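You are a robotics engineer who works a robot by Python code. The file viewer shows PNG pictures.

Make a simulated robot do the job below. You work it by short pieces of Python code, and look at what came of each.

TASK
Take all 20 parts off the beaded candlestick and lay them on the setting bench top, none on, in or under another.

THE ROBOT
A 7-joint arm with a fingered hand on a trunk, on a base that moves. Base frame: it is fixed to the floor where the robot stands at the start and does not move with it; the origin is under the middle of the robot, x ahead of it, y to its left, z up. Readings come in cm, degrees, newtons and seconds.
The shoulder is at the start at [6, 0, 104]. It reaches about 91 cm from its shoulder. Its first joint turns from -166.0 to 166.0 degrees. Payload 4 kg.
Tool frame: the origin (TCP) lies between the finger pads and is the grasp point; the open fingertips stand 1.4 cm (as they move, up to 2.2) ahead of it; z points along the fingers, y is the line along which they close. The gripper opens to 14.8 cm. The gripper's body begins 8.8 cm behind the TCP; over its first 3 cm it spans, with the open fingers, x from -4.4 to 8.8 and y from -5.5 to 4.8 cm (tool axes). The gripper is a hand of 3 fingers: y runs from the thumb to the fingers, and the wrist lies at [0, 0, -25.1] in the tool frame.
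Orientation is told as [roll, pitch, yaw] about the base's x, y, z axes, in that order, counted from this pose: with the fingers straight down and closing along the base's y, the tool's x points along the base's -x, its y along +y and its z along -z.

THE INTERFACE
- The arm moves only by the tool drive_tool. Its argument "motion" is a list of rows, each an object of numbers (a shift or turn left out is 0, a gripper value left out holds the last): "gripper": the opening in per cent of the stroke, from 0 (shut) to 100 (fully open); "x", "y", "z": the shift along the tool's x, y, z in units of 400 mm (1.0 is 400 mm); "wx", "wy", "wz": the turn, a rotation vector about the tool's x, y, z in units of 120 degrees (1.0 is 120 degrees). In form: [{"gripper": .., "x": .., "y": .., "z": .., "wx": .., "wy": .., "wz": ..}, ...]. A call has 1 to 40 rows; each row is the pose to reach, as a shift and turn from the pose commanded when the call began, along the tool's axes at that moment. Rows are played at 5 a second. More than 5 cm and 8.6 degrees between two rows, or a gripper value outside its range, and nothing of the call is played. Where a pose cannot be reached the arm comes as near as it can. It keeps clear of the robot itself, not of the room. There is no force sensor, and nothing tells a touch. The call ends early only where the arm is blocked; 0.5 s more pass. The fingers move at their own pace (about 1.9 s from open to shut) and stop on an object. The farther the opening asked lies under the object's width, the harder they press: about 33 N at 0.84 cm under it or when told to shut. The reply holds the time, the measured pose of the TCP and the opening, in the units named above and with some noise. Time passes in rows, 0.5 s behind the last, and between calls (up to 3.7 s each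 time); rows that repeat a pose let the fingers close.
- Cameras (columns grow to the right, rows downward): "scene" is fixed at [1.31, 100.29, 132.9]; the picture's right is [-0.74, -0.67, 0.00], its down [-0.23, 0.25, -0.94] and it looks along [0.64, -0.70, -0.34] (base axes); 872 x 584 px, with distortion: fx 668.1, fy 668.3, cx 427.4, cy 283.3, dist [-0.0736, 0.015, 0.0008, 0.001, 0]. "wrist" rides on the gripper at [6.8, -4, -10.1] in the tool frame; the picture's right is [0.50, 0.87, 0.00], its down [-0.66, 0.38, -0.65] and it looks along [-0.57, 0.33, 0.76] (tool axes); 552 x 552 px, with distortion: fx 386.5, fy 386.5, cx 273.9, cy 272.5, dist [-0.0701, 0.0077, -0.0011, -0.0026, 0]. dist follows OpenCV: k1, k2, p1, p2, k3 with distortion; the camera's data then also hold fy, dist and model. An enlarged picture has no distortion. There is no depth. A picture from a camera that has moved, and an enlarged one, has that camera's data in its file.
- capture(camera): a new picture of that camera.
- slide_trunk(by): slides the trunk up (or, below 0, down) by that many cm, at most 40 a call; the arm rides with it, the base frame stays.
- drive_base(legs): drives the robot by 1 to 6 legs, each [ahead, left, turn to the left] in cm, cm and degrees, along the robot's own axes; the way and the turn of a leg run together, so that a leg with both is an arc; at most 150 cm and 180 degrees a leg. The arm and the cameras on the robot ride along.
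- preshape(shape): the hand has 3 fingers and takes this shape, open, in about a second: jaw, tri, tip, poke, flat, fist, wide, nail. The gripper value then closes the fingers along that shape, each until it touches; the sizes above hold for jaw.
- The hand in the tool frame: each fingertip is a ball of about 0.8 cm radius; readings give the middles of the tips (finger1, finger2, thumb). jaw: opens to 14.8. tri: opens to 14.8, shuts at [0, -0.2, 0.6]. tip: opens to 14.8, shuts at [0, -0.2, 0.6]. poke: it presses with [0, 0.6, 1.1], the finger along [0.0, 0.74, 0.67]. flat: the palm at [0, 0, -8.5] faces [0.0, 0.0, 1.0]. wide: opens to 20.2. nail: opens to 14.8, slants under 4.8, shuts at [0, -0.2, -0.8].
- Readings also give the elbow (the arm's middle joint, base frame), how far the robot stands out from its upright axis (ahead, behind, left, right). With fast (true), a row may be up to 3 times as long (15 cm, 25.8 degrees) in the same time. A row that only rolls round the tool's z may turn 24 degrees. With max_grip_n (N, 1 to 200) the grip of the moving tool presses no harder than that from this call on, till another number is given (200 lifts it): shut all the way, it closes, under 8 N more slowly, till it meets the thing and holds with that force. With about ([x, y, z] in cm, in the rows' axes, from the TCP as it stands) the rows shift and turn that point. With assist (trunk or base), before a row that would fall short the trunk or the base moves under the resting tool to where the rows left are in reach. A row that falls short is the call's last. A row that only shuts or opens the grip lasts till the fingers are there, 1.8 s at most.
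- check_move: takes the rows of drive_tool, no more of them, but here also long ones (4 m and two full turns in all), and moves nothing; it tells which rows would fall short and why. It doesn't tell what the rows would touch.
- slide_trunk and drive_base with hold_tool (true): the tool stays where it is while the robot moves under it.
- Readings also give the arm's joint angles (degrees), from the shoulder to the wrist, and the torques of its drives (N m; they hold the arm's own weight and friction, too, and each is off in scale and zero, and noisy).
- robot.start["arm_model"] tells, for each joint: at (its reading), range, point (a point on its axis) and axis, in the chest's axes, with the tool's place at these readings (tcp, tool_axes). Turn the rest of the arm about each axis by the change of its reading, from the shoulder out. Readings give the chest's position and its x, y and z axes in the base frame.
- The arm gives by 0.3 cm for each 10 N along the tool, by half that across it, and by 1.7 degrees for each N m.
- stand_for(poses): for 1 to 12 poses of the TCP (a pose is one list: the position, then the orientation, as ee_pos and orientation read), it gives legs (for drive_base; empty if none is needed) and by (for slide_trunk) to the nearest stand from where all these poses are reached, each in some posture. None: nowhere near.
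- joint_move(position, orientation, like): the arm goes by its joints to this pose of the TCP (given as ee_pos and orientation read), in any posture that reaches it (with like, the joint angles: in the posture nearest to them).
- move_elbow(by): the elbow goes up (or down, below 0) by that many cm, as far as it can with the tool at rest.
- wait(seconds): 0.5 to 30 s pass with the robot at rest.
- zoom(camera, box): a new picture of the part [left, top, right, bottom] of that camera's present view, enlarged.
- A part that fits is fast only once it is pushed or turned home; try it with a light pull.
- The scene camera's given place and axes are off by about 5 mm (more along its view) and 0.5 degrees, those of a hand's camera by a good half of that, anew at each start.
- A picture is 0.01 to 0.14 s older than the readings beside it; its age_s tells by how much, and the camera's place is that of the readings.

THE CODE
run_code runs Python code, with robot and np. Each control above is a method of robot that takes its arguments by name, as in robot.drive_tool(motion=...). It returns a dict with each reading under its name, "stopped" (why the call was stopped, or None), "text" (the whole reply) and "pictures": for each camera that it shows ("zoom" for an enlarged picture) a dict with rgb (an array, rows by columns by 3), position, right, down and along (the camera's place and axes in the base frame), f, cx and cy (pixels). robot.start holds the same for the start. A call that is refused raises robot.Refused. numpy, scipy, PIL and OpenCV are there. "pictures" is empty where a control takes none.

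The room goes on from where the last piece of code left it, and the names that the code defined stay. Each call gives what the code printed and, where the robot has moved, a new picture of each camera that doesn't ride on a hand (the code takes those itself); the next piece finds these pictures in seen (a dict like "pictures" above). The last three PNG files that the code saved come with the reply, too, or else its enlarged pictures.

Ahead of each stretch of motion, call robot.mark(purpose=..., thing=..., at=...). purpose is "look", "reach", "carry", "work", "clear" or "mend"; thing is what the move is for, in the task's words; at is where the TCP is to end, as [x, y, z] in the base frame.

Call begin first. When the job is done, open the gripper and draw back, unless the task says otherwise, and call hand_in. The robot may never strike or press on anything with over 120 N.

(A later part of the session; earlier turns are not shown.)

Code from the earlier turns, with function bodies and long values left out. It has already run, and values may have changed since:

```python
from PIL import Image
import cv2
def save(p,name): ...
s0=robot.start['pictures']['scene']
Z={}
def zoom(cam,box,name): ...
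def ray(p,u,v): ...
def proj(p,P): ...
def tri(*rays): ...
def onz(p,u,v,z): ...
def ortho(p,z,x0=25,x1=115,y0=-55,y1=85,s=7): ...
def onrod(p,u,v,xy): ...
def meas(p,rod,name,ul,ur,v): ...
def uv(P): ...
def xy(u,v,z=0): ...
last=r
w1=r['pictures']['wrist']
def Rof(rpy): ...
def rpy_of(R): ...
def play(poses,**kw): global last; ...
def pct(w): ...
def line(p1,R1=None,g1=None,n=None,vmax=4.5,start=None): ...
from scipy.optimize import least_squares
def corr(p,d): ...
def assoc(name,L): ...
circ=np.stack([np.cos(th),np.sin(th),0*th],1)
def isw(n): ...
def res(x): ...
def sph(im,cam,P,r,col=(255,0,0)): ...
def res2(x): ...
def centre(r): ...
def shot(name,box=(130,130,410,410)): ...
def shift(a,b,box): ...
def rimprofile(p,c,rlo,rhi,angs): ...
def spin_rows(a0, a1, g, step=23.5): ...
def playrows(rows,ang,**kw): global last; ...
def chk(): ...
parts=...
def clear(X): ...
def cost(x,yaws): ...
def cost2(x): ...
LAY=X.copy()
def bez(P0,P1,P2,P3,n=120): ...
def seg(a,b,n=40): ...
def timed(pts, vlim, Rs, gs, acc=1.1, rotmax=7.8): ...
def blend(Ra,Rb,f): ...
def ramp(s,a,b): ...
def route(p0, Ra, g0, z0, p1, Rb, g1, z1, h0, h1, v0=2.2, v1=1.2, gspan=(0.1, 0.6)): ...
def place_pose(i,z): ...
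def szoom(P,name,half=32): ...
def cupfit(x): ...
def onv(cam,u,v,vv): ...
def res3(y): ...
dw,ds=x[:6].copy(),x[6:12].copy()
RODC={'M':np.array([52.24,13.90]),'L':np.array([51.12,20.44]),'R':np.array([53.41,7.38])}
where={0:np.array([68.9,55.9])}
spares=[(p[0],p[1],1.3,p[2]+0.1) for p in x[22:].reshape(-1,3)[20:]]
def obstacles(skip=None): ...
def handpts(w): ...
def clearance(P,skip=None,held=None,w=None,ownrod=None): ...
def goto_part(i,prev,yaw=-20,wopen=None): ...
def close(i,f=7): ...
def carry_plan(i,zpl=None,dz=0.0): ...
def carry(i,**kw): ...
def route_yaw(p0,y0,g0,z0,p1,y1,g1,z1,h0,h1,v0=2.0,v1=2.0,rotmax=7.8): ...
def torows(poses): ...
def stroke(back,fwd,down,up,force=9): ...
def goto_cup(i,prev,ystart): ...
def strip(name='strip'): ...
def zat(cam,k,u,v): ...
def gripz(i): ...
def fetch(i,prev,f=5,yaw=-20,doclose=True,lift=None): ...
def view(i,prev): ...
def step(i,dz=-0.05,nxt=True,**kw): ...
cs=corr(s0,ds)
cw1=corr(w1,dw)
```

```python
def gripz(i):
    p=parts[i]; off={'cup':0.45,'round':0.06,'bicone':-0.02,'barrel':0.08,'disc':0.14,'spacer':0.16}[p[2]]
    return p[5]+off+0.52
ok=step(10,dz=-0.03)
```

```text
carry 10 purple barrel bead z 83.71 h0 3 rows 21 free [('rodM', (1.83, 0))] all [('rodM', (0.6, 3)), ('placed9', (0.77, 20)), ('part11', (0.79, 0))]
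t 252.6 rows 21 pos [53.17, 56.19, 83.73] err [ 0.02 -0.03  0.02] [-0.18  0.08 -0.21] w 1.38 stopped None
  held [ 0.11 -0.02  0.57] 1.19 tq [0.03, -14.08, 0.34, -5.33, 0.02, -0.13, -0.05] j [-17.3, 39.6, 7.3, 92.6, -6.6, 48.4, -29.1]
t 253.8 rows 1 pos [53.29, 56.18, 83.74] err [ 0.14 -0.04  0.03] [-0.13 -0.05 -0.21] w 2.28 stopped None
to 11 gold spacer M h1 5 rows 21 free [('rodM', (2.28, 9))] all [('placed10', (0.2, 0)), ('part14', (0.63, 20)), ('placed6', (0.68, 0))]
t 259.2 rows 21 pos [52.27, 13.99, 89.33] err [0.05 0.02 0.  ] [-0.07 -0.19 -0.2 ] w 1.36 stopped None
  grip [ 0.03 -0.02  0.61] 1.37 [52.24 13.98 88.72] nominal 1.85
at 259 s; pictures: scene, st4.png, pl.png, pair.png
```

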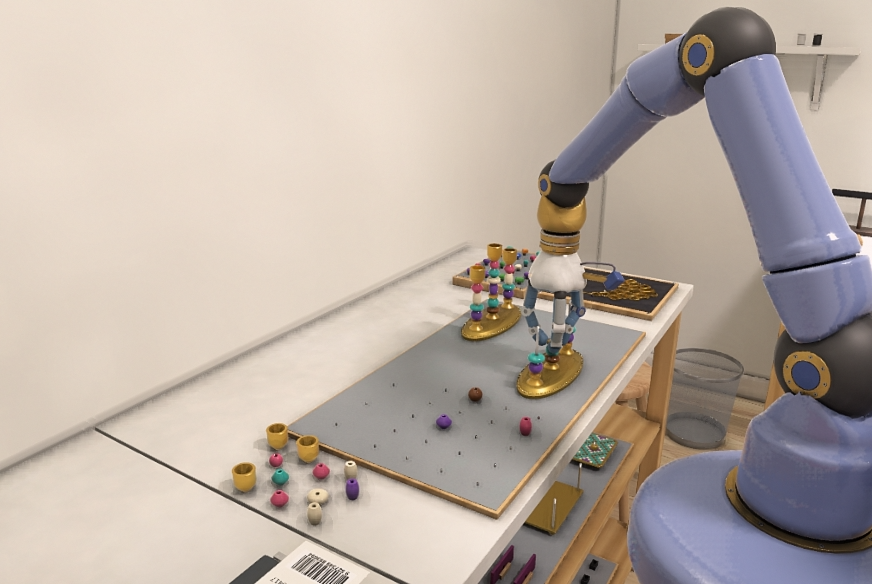

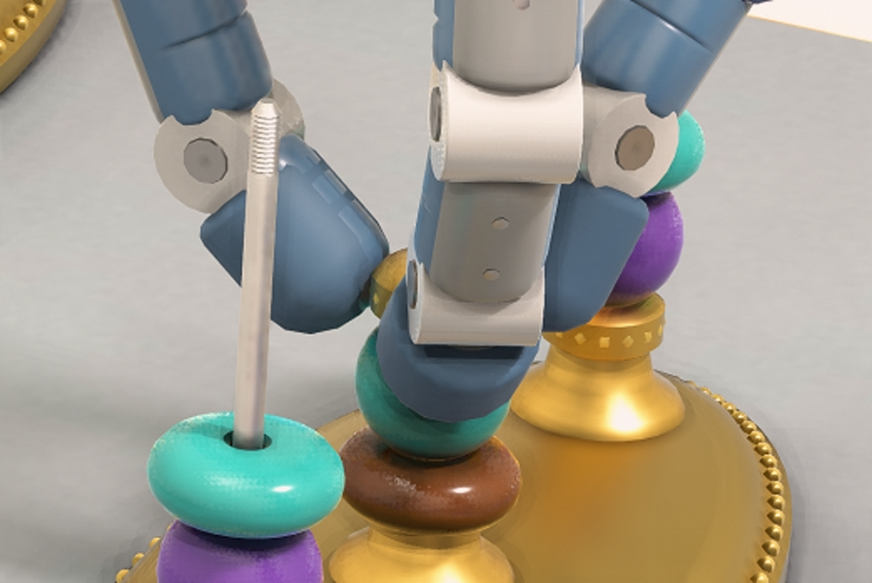

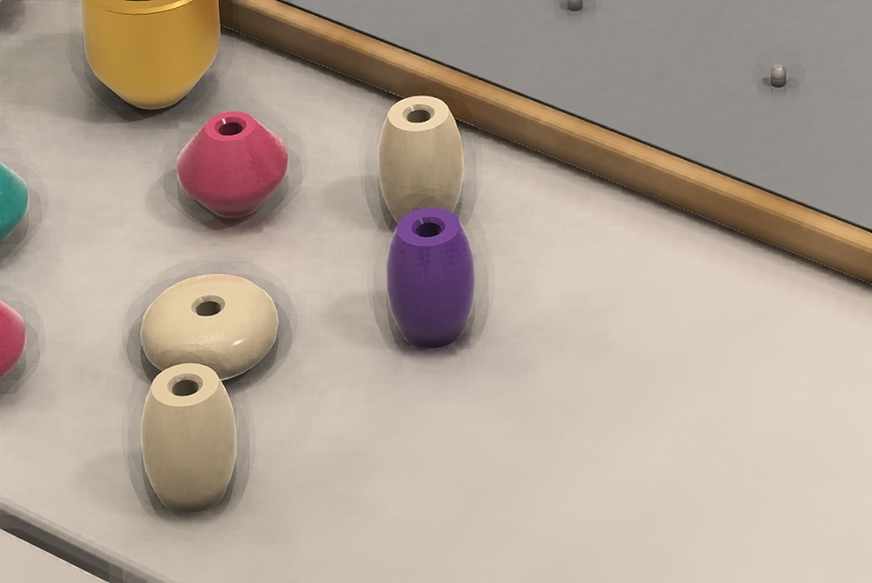

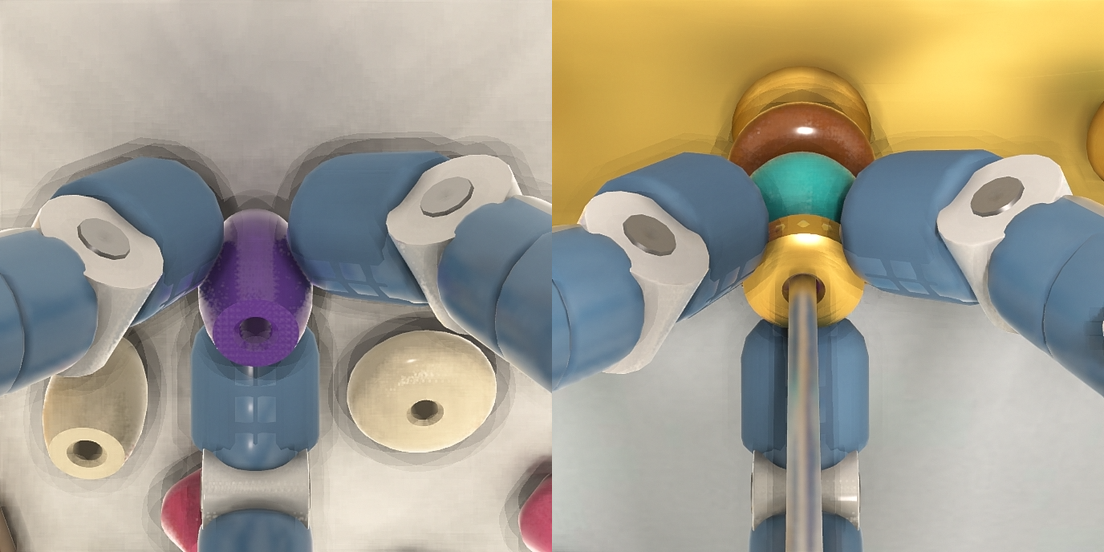

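```python
c=corr(zoom('scene',[520,270,610,330],'palm'),ds); im=Z['palm']['rgb'].copy(); o=np.array(last['ee_pos']); R=Rof(last['orientation'])
for z_ in (-8.5,-8.8):
    q=proj(c,np.array([o+R@(cc*3.0+[0,0,z_]) for cc in circ])); cv2.polylines(im,[np.round(q*16).astype(np.int32)],True,(255,0,0) if z_==-8.5 else (0,255,0),1,cv2.LINE_AA,4)
sph(im,c,np.r_[RODC['M'],96.45],0.2); Image.fromarray(im).save('ov.png')
r=robot.capture(camera='wrist'); save(r['pictures']['wrist'],'w.png')
```

```text
at 259 s; pictures: palm.png, ov.png, w.png
```

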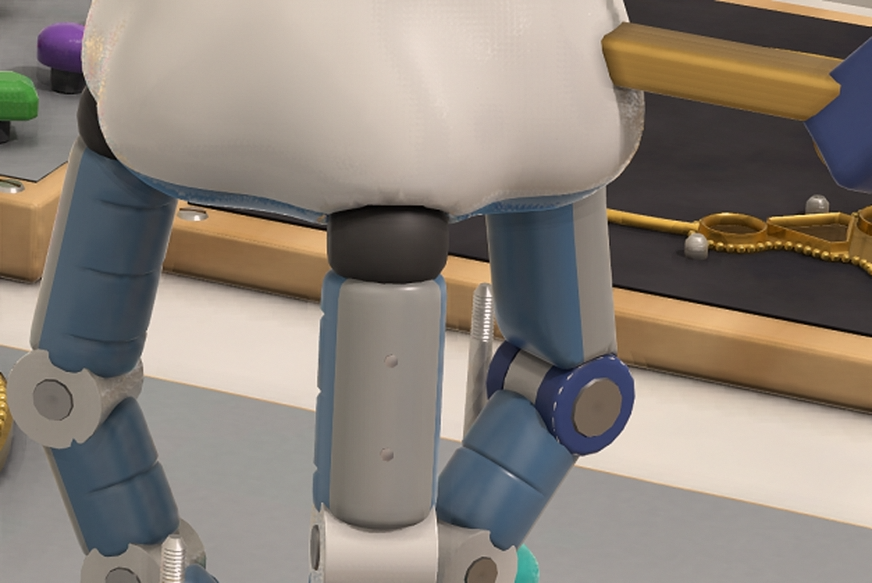

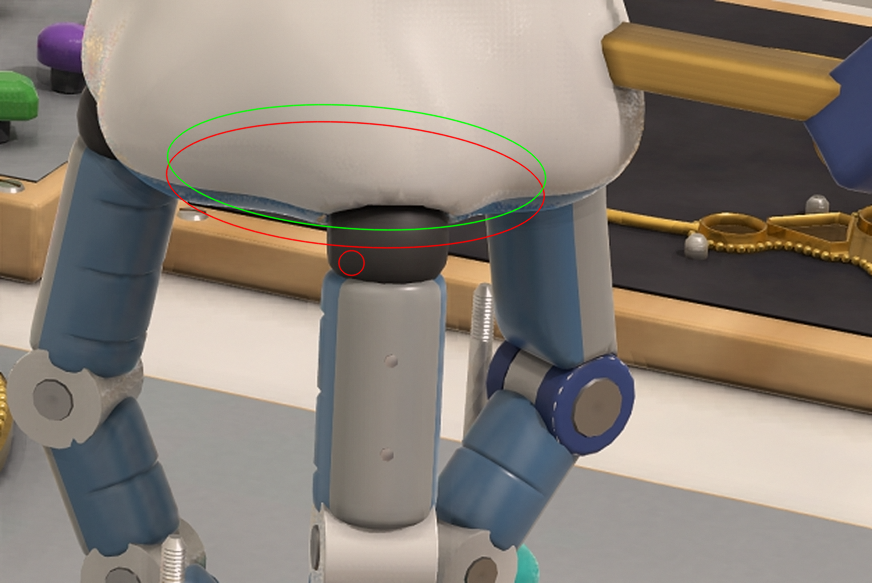

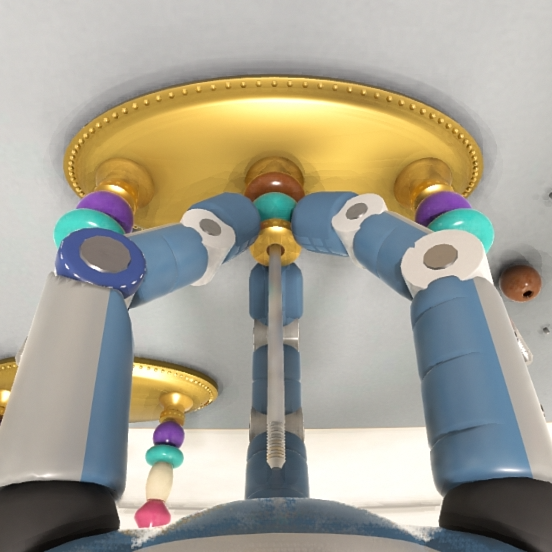

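```python
ok=step(11,dz=-0.03)
```

```text
carry 11 gold spacer z 83.42 h0 3 rows 23 free [('rodM', (1.96, 0))] all [('part14', (0.39, 0)), ('rodM', (0.68, 4)), ('placed8', (0.89, 21))]
t 264.3 rows 23 pos [49.31, 61.5, 83.48] err [-0.05  0.04  0.06] [-0.14 -0.17  0.14] w 1.41 stopped None
  held [-0.08  0.05  0.59] 1.53 tq [0.91, -12.45, -0.03, -4.05, -0.01, -0.08, -0.11] j [-26.9, 39.5, 4.1, 92.9, -3.7, 47.7, 17.8]
t 265.5 rows 1 pos [49.34, 61.45, 83.46] err [-0.02 -0.01  0.04] [-0.14 -0.17  0.14] w 2.41 stopped None
to 12 teal disc bead L h1 5 rows 20 free [('rodL', (2.54, 9))] all [('placed11', (0.26, 0)), ('placed8', (0.91, 1)), ('part15', (0.99, 19))]
t 270.8 rows 20 pos [51.08, 20.48, 89.39] err [-0.04  0.04  0.16] [-0.1  -0.28 -0.1 ] w 1.77 stopped None
  grip [-0.04 -0.07  0.64] 2.12 [51.1  20.4  88.75] nominal 2.6
at 271 s; pictures: scene, st4.png, pl.png, pair.png
```

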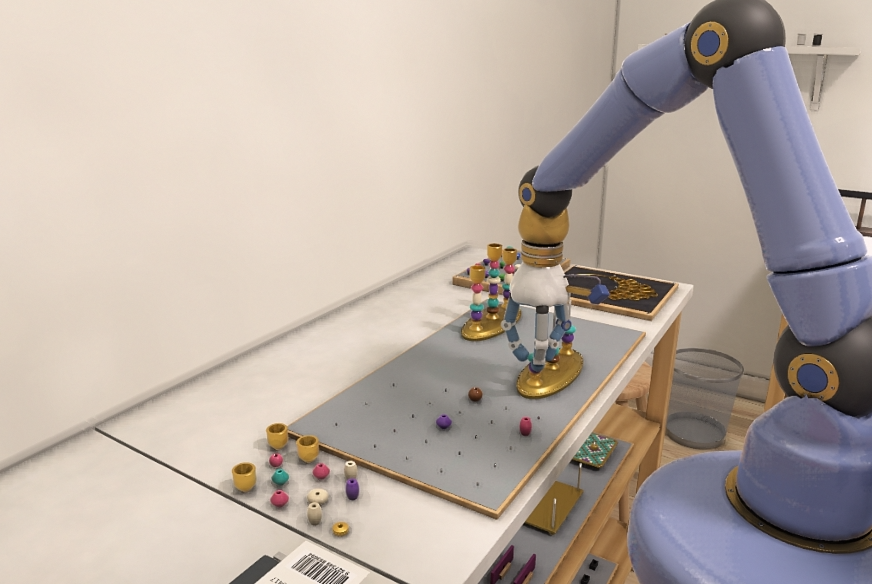

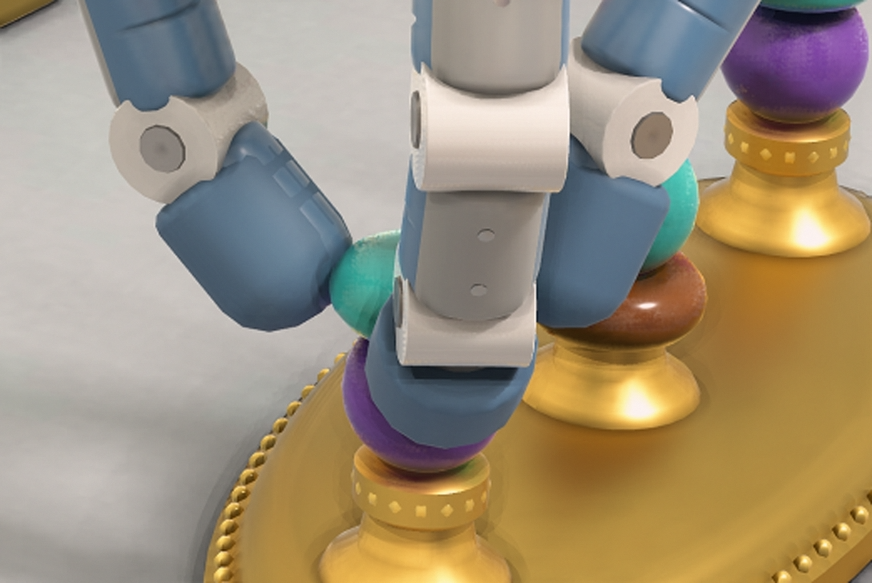

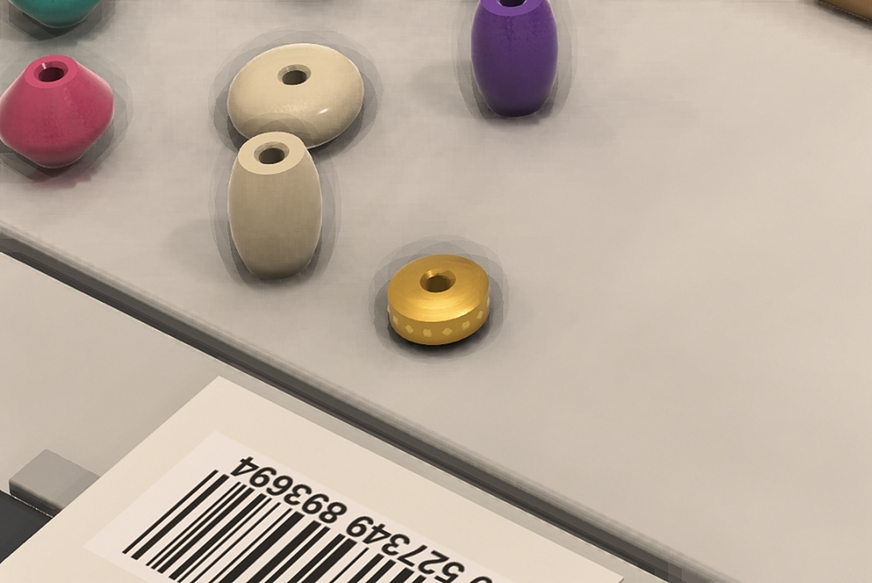

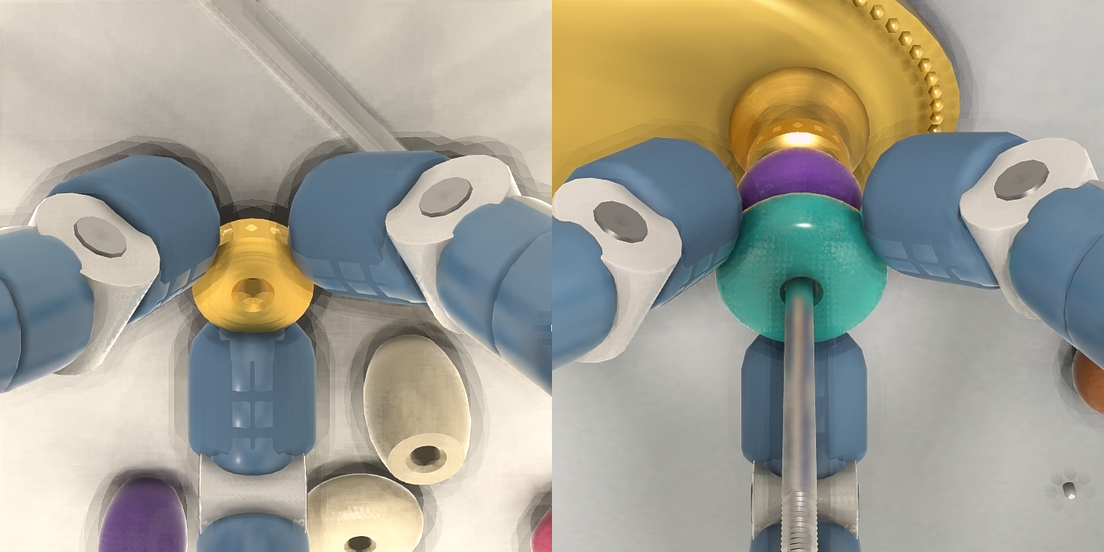

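```python
ok=step(12,dz=0.0)
```

```text
carry 12 teal disc bead z 83.45 h0 3 rows 18 free [('rodL', (2.04, 1))] all [('part15', (0.69, 0)), ('placed9', (0.99, 17)), ('rodL', (1.05, 0))]
t 274.9 rows 18 pos [50.46, 53.38, 83.63] err [0.05 0.14 0.18] [ 0.09  0.21 -0.3 ] w 1.93 stopped None
  held [-0.07 -0.06  0.59] 2.06 tq [-0.52, -11.95, 0.35, -4.35, 0.13, -0.22, -0.03] j [-16.6, 34.4, 5.8, 102.7, -4.6, 43.3, -5.0]
t 276.4 rows 1 pos [50.38, 53.18, 83.4] err [-0.03 -0.06 -0.05] [ 0.09  0.21 -0.3 ] w 3.39 stopped None
to 13 teal disc bead R h1 8 rows 21 free [('rodM', (1.34, 10))] all [('placed12', (0.23, 0)), ('placed9', (0.87, 0)), ('part16', (0.99, 20))]
t 282.1 rows 21 pos [53.15, 7.54, 89.33] err [-0.18  0.14  0.14] [ 0.13  0.06 -0.2 ] w 2.28 stopped None
  grip [-0.09 -0.15  0.57] 2.15 [53.18  7.37 88.76] nominal 2.6
at 282 s; pictures: scene, st4.png, pl.png, pair.png
```

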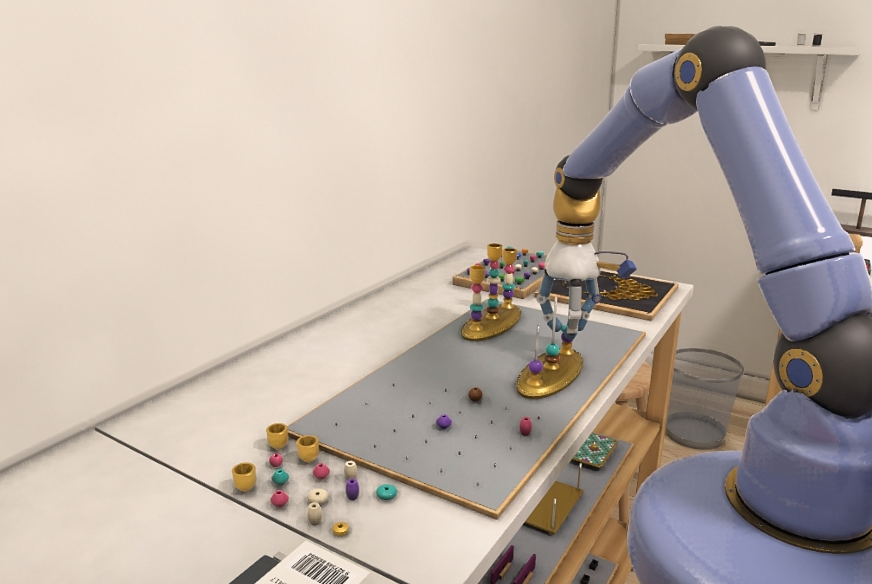

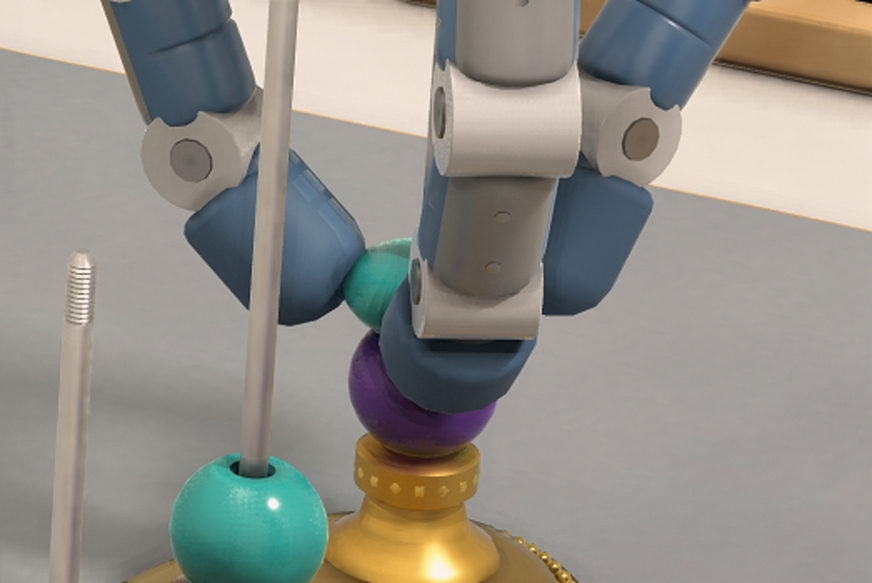

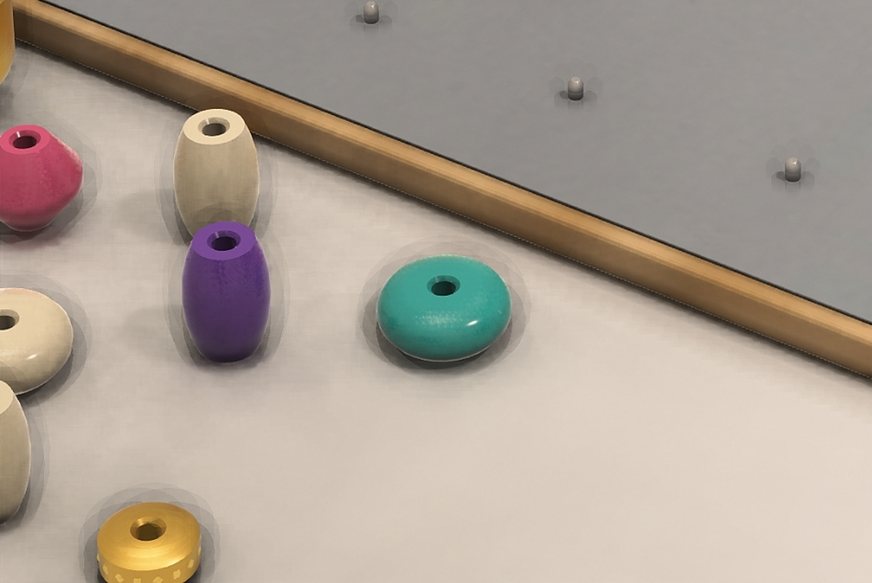

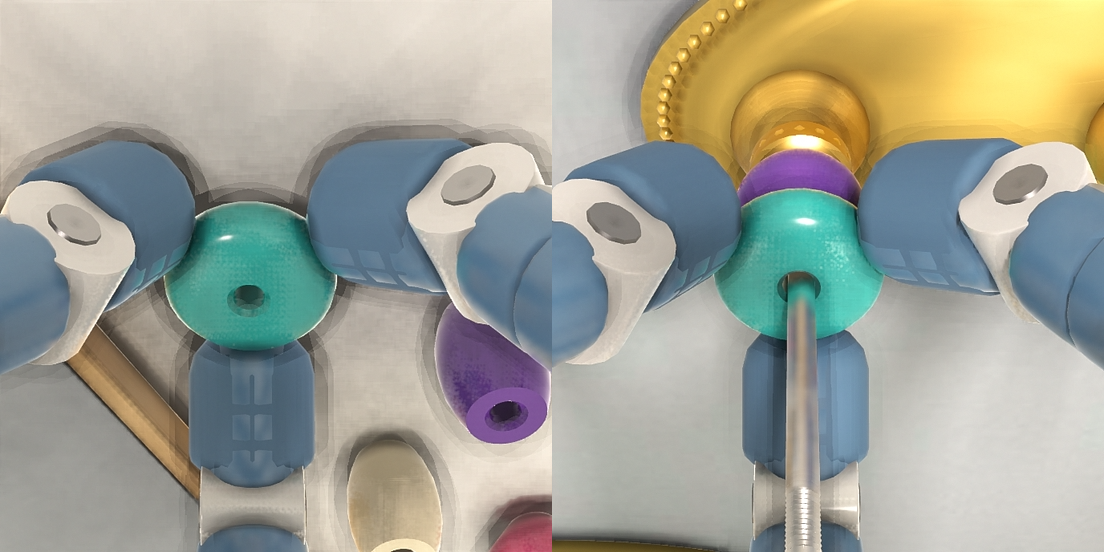

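```python
_gz=gripz
def gripz(i): return 88.08 if i==14 else _gz(i)
ok=step(13,dz=0.02); print(last['joint torques'])
```

```text
carry 13 teal disc bead z 83.47 h0 8 rows 22 free [('rodM', (1.7, 1))] all [('part16', (0.68, 0)), ('placed10', (0.78, 21)), ('placed12', (0.9, 21))]
t 286.7 rows 22 pos [48.46, 57.49, 83.55] err [0.11 0.01 0.08] [-0.08  0.12 -0.16] w 2.2 stopped None
  held [-0.09 -0.16  0.57] 2.16 tq [0.65, -12.42, 0.45, -4.68, 0.0, -0.13, -0.08] j [-17.9, 35.6, 11.8, 100.9, -9.8, 44.5, -33.0]
t 288.1 rows 1 pos [48.46, 57.48, 83.54] err [ 0.11 -0.    0.07] [-0.08  0.12 -0.16] w 3.0 stopped None
to 14 teal round bead M h1 5 rows 22 free [('rodM', (2.17, 10))] all [('rodM', (0.13, 21)), ('placed13', (0.14, 0)), ('placed10', (0.76, 0))]
t 294.0 rows 22 pos [52.14, 13.98, 88.22] err [-0.08  0.01  0.14] [-0.09  0.03 -0.2 ] w 1.94 stopped None
  grip [-0.01 -0.19  0.6 ] 1.71 [52.09 13.8  87.62] nominal 2.2
[0.31, -11.3, -0.34, -5.56, -0.01, -0.05, -0.07]
at 294 s; pictures: scene, st4.png, pl.png, pair.png
```

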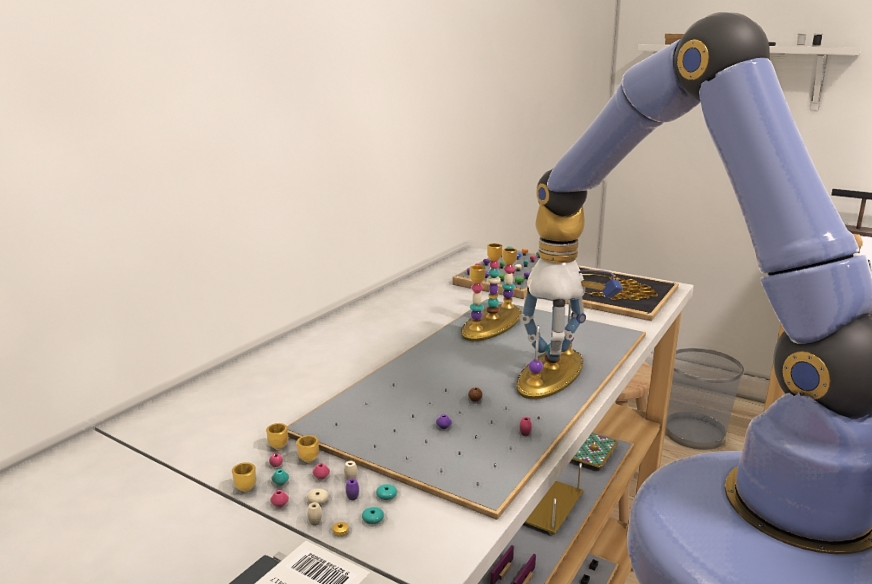

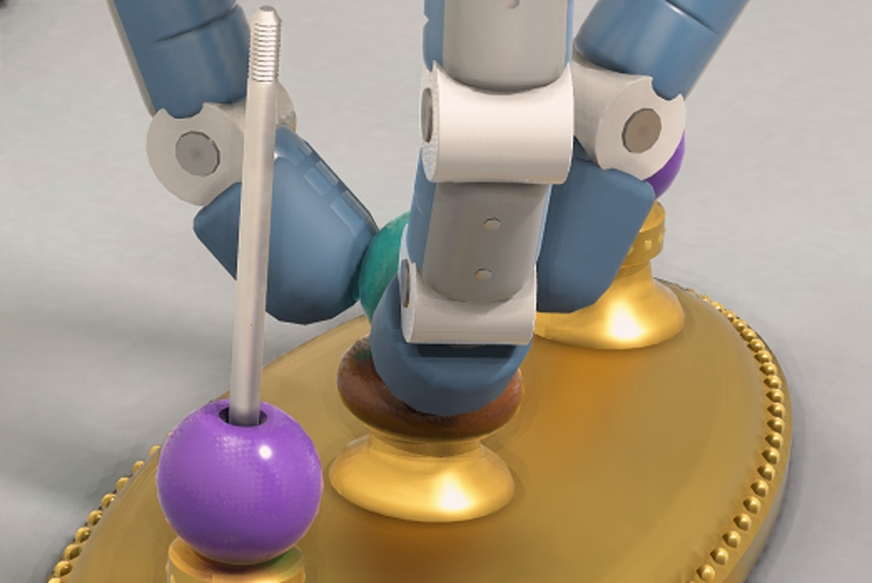

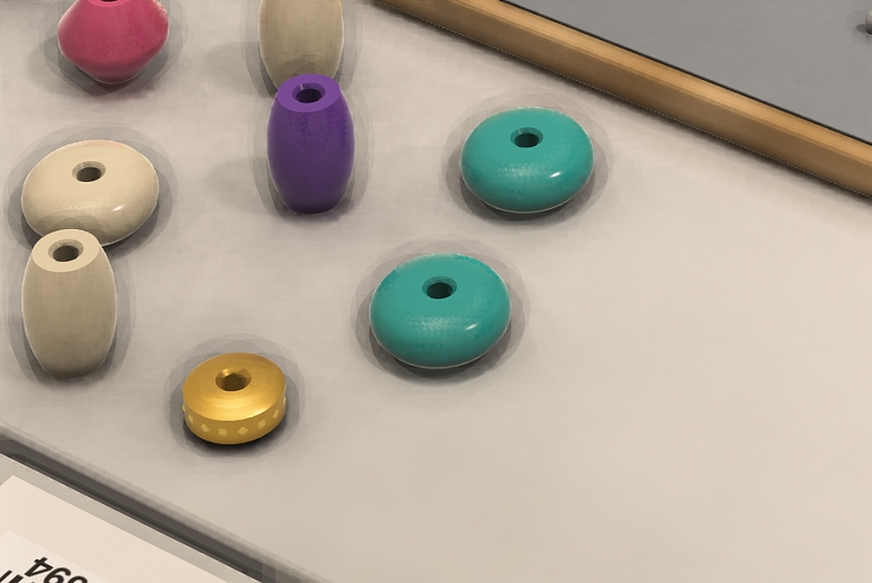

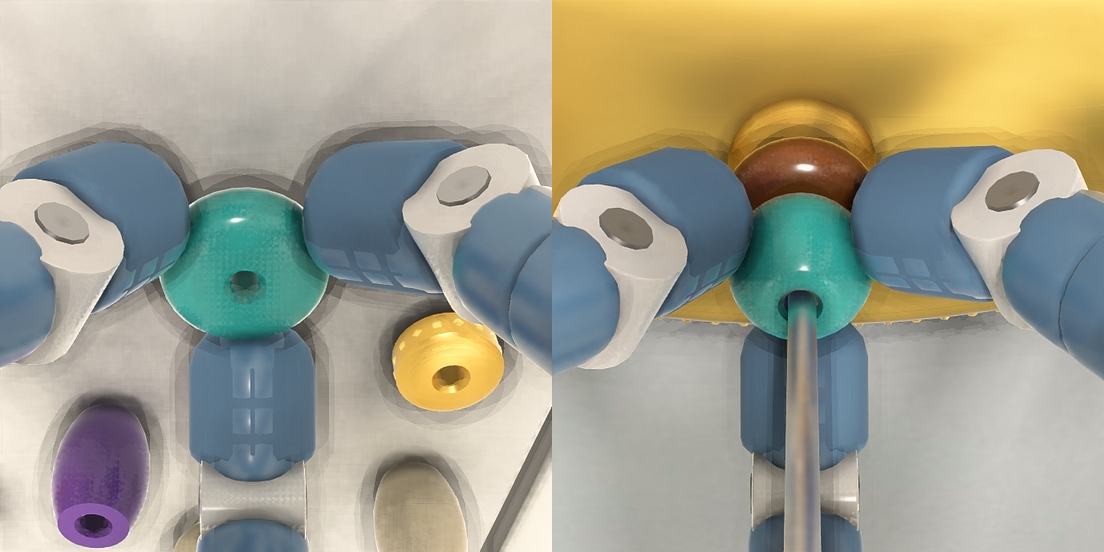

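```python
ok=step(14,dz=-0.06)
```

```text
carry 14 teal round bead z 83.7 h0 3 rows 23 free [('rodM', (1.58, 0))] all [('rodM', (0.39, 0)), ('part19', (0.88, 0)), ('placed11', (0.97, 22))]
t 299.1 rows 23 pos [44.98, 60.91, 83.68] err [ 0.01  0.04 -0.02] [0.28 0.14 0.01] w 1.91 stopped None
  held [ 0.07 -0.23  0.58] 1.63 tq [-0.08, -11.73, 0.71, -5.12, 0.0, -0.09, -0.05] j [-19.3, 35.4, 17.3, 102.3, -14.0, 44.3, -43.6]
t 300.2 rows 2 pos [45.01, 60.93, 83.64] err [ 0.04  0.06 -0.06] [0.28 0.14 0.01] w 2.85 stopped None
to 15 purple round bead L h1 5 rows 20 free [('rodL', (2.33, 9))] all [('placed14', (0.07, 1)), ('placed11', (0.85, 0)), ('part17', (1.06, 19))]
t 305.7 rows 20 pos [51.07, 20.42, 87.78] err [-0.05 -0.02  0.07] [-0.1  -0.28 -0.2 ] w 1.82 stopped None
  grip [ 0.01 -0.07  0.6 ] 1.62 [51.04 20.35 87.18] nominal 2.2
Traceback (most recent call last):
  File "code57", line 5, in step
    r=fetch(i+1,i,**kw); view(i+1,i)
                         ~~~~^^^^^^^
  File "code54", line 20, in view
    shot('wg',(170,130,400,360)); szoom(np.r_[RODC[parts[i][1]],parts[i][5]],'st4',25); szoom(np.r_[where[prev],83],'pl',45)
                                                                                        ~~~~~^^^^^^^^^^^^^^^^^^^^^^^^^^^^^^^
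  File "code31", line 4, in szoom
    u,v=proj(corr(s0,ds),P)[0]; return corr(zoom('scene',[int(u-half*1.5),int(v-half),int(u+half*1.5),int(v+half)],name),ds)
                                            ~~~~^^^^^^^^^^^^^^^^^^^^^^^^^^^^^^^^^^^^^^^^^^^^^^^^^^^^^^^^^^^^^^^^^^^^^^^^
  File "code3", line 3, in zoom
    r=robot.zoom(camera=cam,box=box); p=r['pictures']['zoom']; save(p,name+'.png'); Z[name]=p; return p
Refused: 587 is not a number from 0 to 584
at 306 s; pictures: scene, wg2.png, wg.png, st4.png
```

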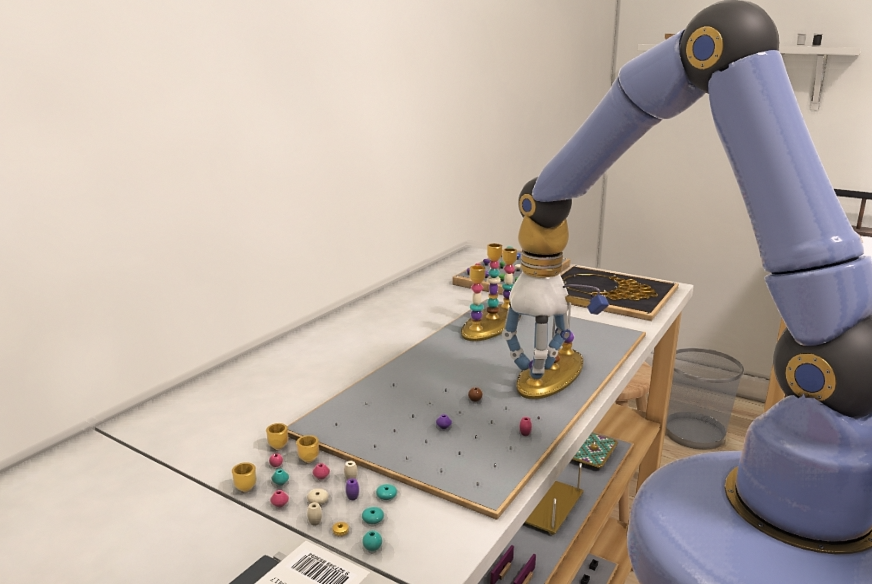

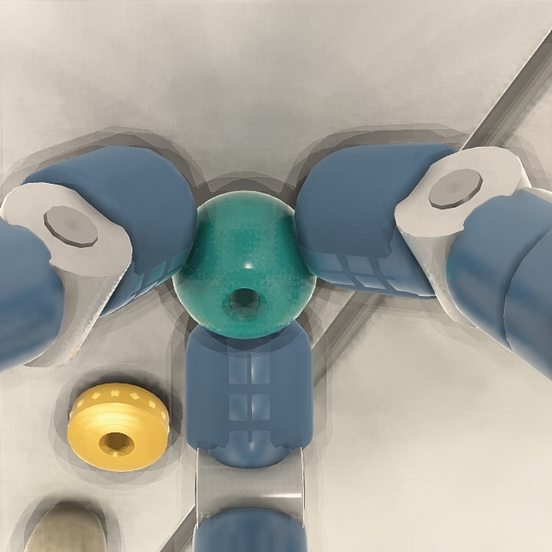

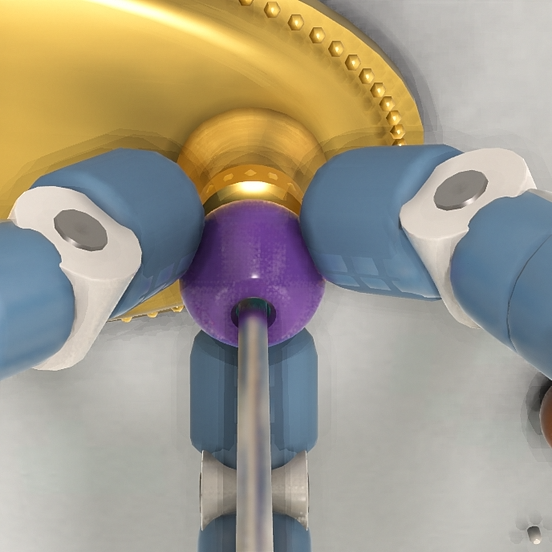

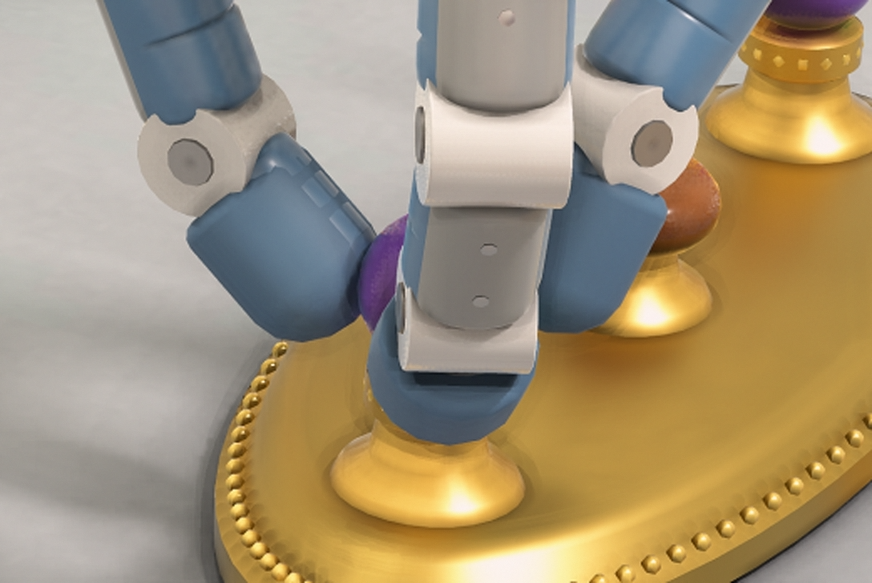

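```python
def szoom(P,name,half=32):
    u,v=proj(corr(s0,ds),P)[0]; v=min(v,583-half); return corr(zoom('scene',[int(u-half*1.5),int(v-half),int(u+half*1.5),int(v+half)],name),ds)
ok=step(15,dz=-0.07)
```

```text
carry 15 purple round bead z 83.51 h0 3 rows 19 free [('rodL', (1.84, 0))] all [('part17', (0.8, 0)), ('rodL', (0.85, 3)), ('placed12', (1.05, 18))]
t 310.0 rows 19 pos [45.37, 53.13, 83.55] err [-0.02 -0.    0.04] [-0.04 -0.13 -0.24] w 1.71 stopped None
  held [ 0.06 -0.03  0.56] 1.7 tq [-0.12, -11.02, 0.3, -4.57, 0.0, -0.15, -0.01] j [-16.8, 29.0, 9.4, 112.9, -7.4, 38.6, 14.1]
t 311.1 rows 2 pos [45.37, 53.14, 83.52] err [-0.02  0.01  0.01] [-0.04 -0.13 -0.24] w 2.73 stopped None
to 16 purple round bead R h1 8 rows 22 free [('rodM', (1.48, 10))] all [('placed15', (0.2, 1)), ('placed12', (0.97, 0)), ('placed13', (1.03, 0))]
t 316.8 rows 22 pos [53.33, 7.38, 87.82] err [ 0.   -0.02  0.14] [ 0.28 -0.1  -0.3 ] w 1.74 stopped None
  grip [-0.03 -0.04  0.58] 1.69 [53.35  7.33 87.24] nominal 2.2
at 317 s; pictures: scene, st4.png, pl.png, pair.png
```

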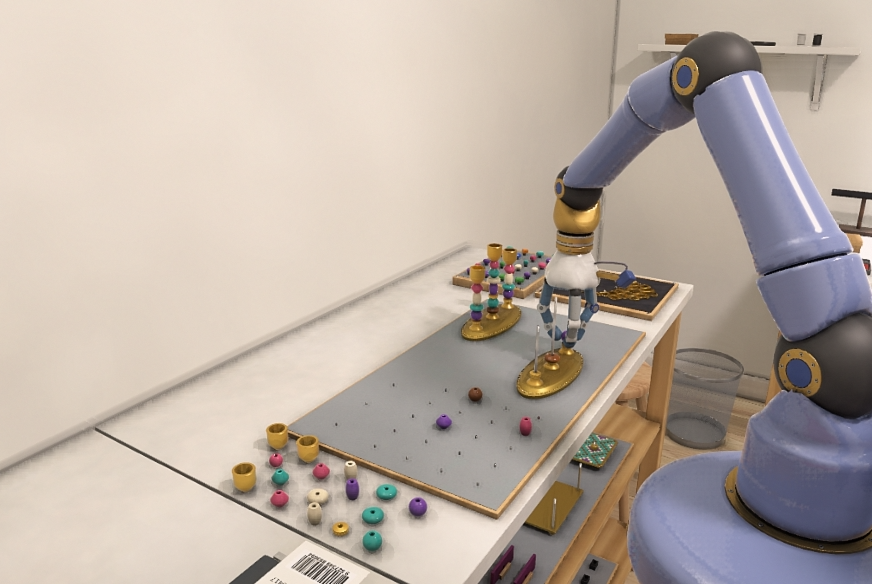

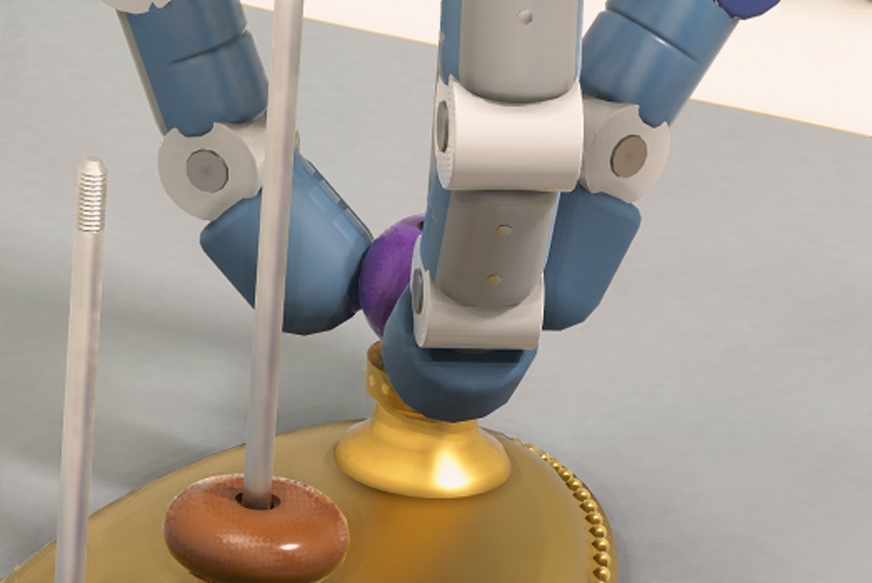

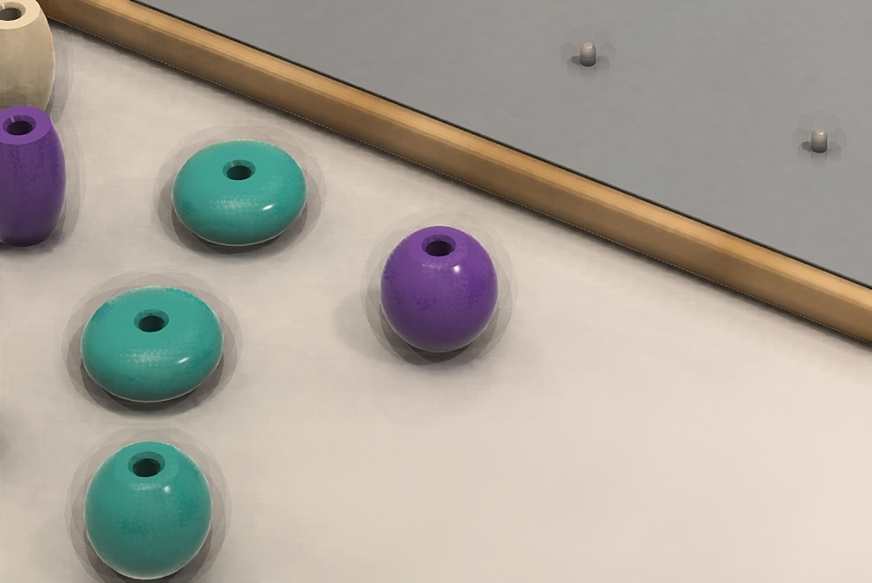

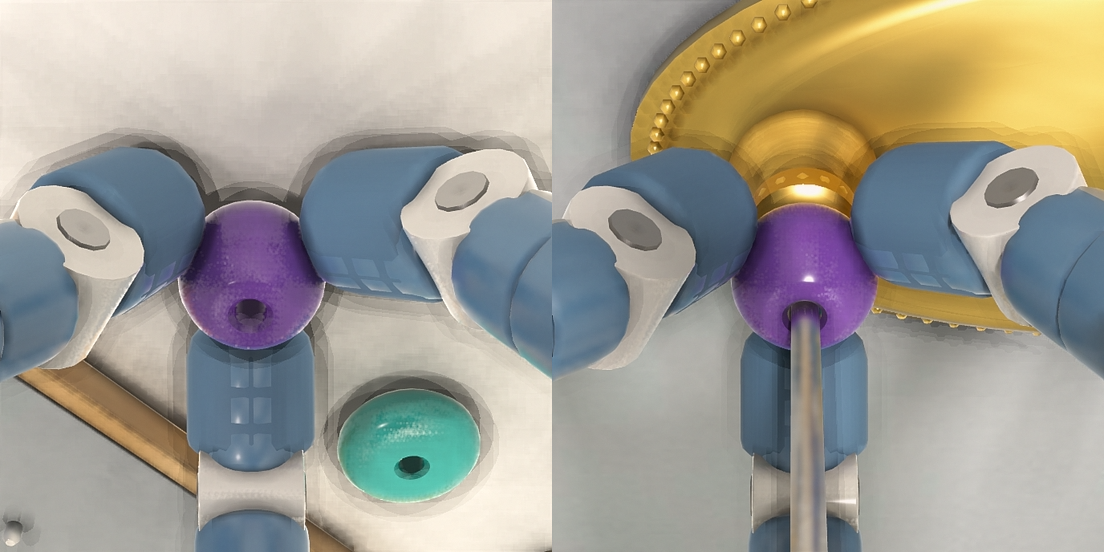

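```python
ok=step(16,dz=-0.07)
```

```text
carry 16 purple round bead z 83.51 h0 8 rows 23 free [('rodM', (1.9, 2))] all [('placed14', (0.46, 22)), ('part18', (0.84, 0)), ('rodR', (0.85, 3))]
t 321.8 rows 23 pos [42.42, 57.33, 83.55] err [-0.09  0.01  0.04] [-0.08 -0.29 -0.38] w 1.89 stopped None
  held [0.   0.02 0.55] 1.68 tq [0.12, -10.85, 0.54, -4.85, -0.01, -0.15, -0.07] j [-17.5, 30.1, 17.2, 112.2, -13.9, 39.5, -21.9]
t 323.1 rows 2 pos [42.45, 57.33, 83.53] err [-0.06  0.01  0.02] [-0.08 -0.29 -0.38] w 2.73 stopped None
to 17 gold spacer L h1 5 rows 21 free [('rodL', (2.34, 9))] all [('placed16', (0.17, 1)), ('placed14', (0.46, 0)), ('placed13', (0.89, 0))]
t 328.7 rows 21 pos [51.12, 20.36, 86.56] err [ 0.   -0.08  0.09] [-0.07 -0.19 -0.4 ] w 1.47 stopped None
  grip [ 0.09 -0.11  0.63] 1.41 [51.   20.29 85.93] nominal 1.85
at 329 s; pictures: scene, st4.png, pl.png, pair.png
```

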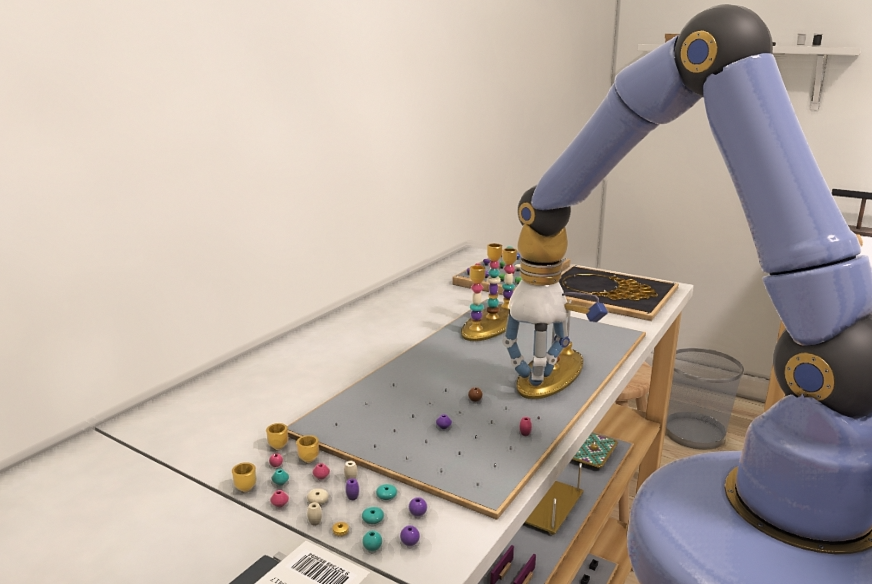

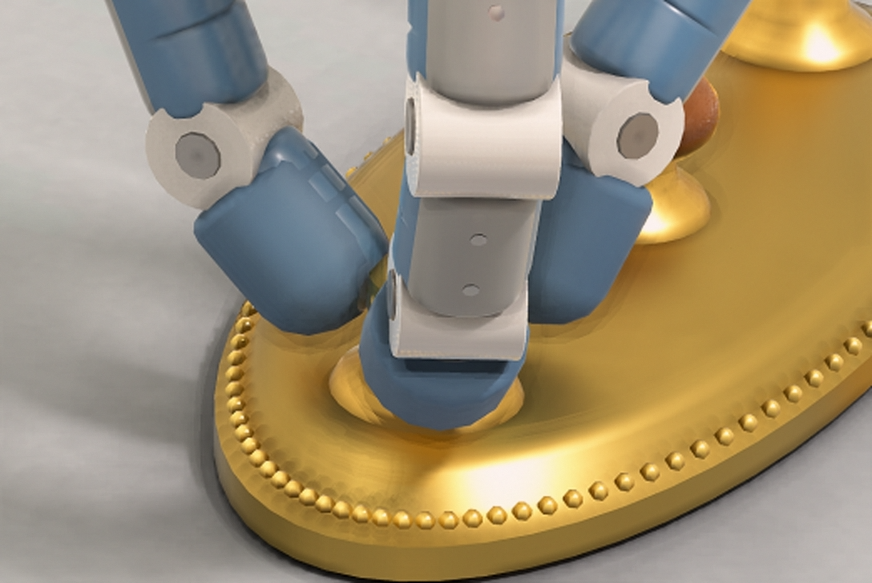

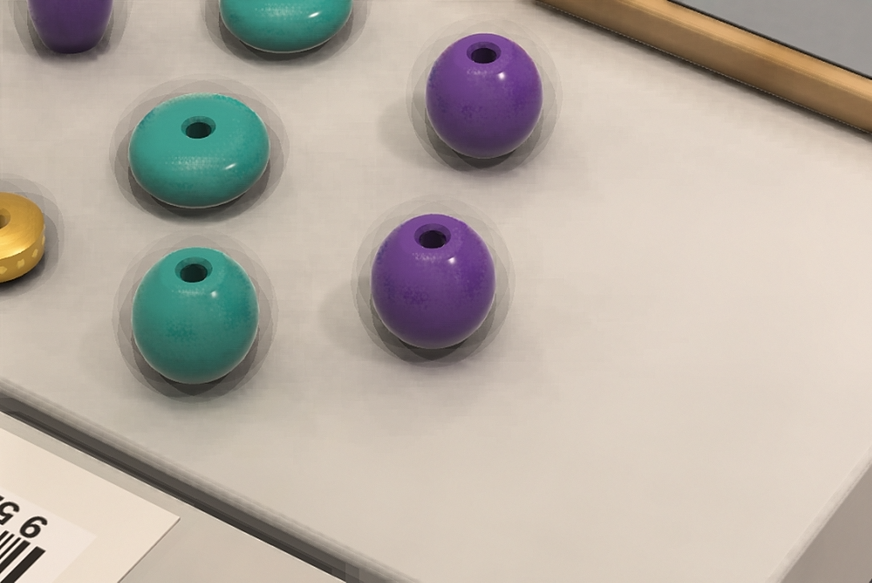

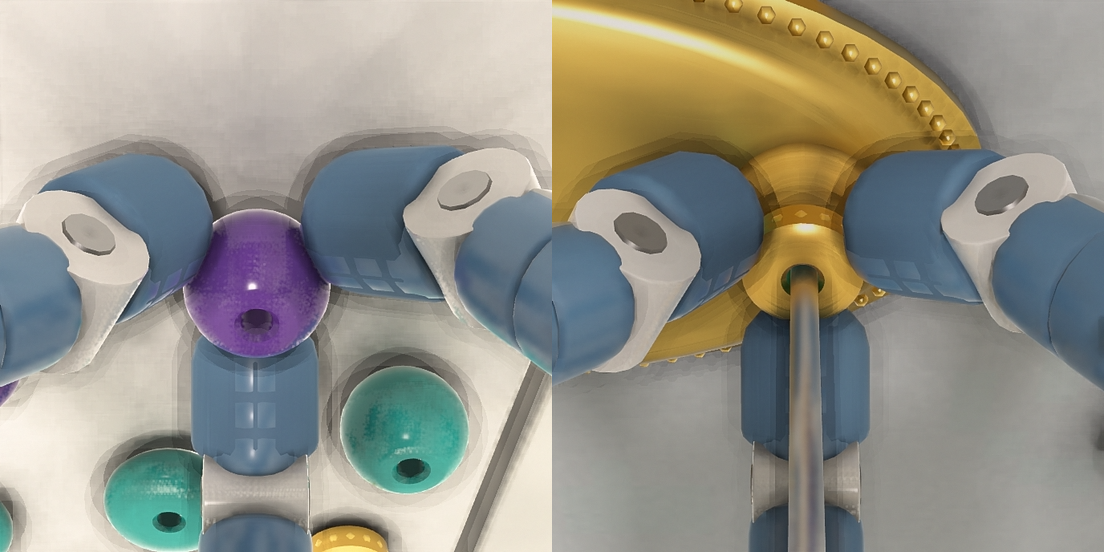

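```python
H=np.array([p[4] for p in parts])
X0=LAY.copy()
for i in range(17): X0[i,:2]=uv(where[i])
def c3(z):
    X=X0.copy(); X[17:]=z.reshape(3,3)*[1,1,20]; a_,b_,c_=clear(X)
    return np.r_[np.maximum(1.0-a_,0)[136:],np.maximum(0.6-b_,0)[17:],np.maximum(2.0-c_,0)[136:],3*np.maximum(X[17:,1]-52,0),2*np.maximum([48.0,47.8,49.3]-X[17:,0],0),0.003*(X[17:,2]-[-30,-40,-60])]
s=least_squares(c3,np.array([[48.6,52,-1.6],[47.8,47.5,-2],[49.7,43.6,-3]]).ravel()); X1=X0.copy(); X1[17:]=s.x.reshape(3,3)*[1,1,20]
a_,b_,c_=clear(X1); print(X1[17:],a_[136:].min(),b_[17:],c_[136:].min())
```

```text
[[ 48.35  52.01 -28.74]
 [ 47.7   47.   -44.2 ]
 [ 49.84  43.29 -60.  ]] 0.5646617843231703 [7.07 2.9  0.16] 1.8958192412073616
at 329 s; pictures: none, as the robot has not moved
```

```python
LAY[17]=[48.4,52.0,-29]; LAY[18]=[47.7,47.25,-44]; LAY[19]=[49.8,43.7,-60]
ok=step(17,dz=0.0)
```

```text
carry 17 gold spacer z 83.45 h0 3 rows 21 free [('rodL', (2.26, 0))] all [('rodL', (0.67, 0)), ('placed16', (0.96, 20)), ('placed14', (1.13, 20))]
t 333.3 rows 21 pos [38.39, 59.75, 83.58] err [-0.06  0.07  0.13] [-0.06 -0.19 -0.1 ] w 1.5 stopped None
  held [ 0.04 -0.14  0.61] 1.35 tq [0.04, -11.24, 0.84, -4.54, 0.02, -0.16, -0.02] j [-21.2, 29.0, 19.8, 114.8, -15.4, 38.7, -10.1]
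t 334.4 rows 1 pos [38.4, 59.76, 83.58] err [-0.05  0.08  0.13] [-0.06 -0.19 -0.1 ] w 2.29 stopped None
to 18 gold spacer R h1 8 rows 24 free [('rodM', (1.65, 12))] all [('placed17', (0.22, 0)), ('placed14', (0.85, 0)), ('placed16', (0.93, 0))]
t 340.4 rows 24 pos [53.27, 7.27, 86.57] err [-0.06 -0.13  0.18] [-0.09  0.03 -0.4 ] w 1.26 stopped None
  grip [-0.03  0.11  0.6 ] 1.42 [53.33  7.36 85.97] nominal 1.85
at 340 s; pictures: scene, st4.png, pl.png, pair.png
```

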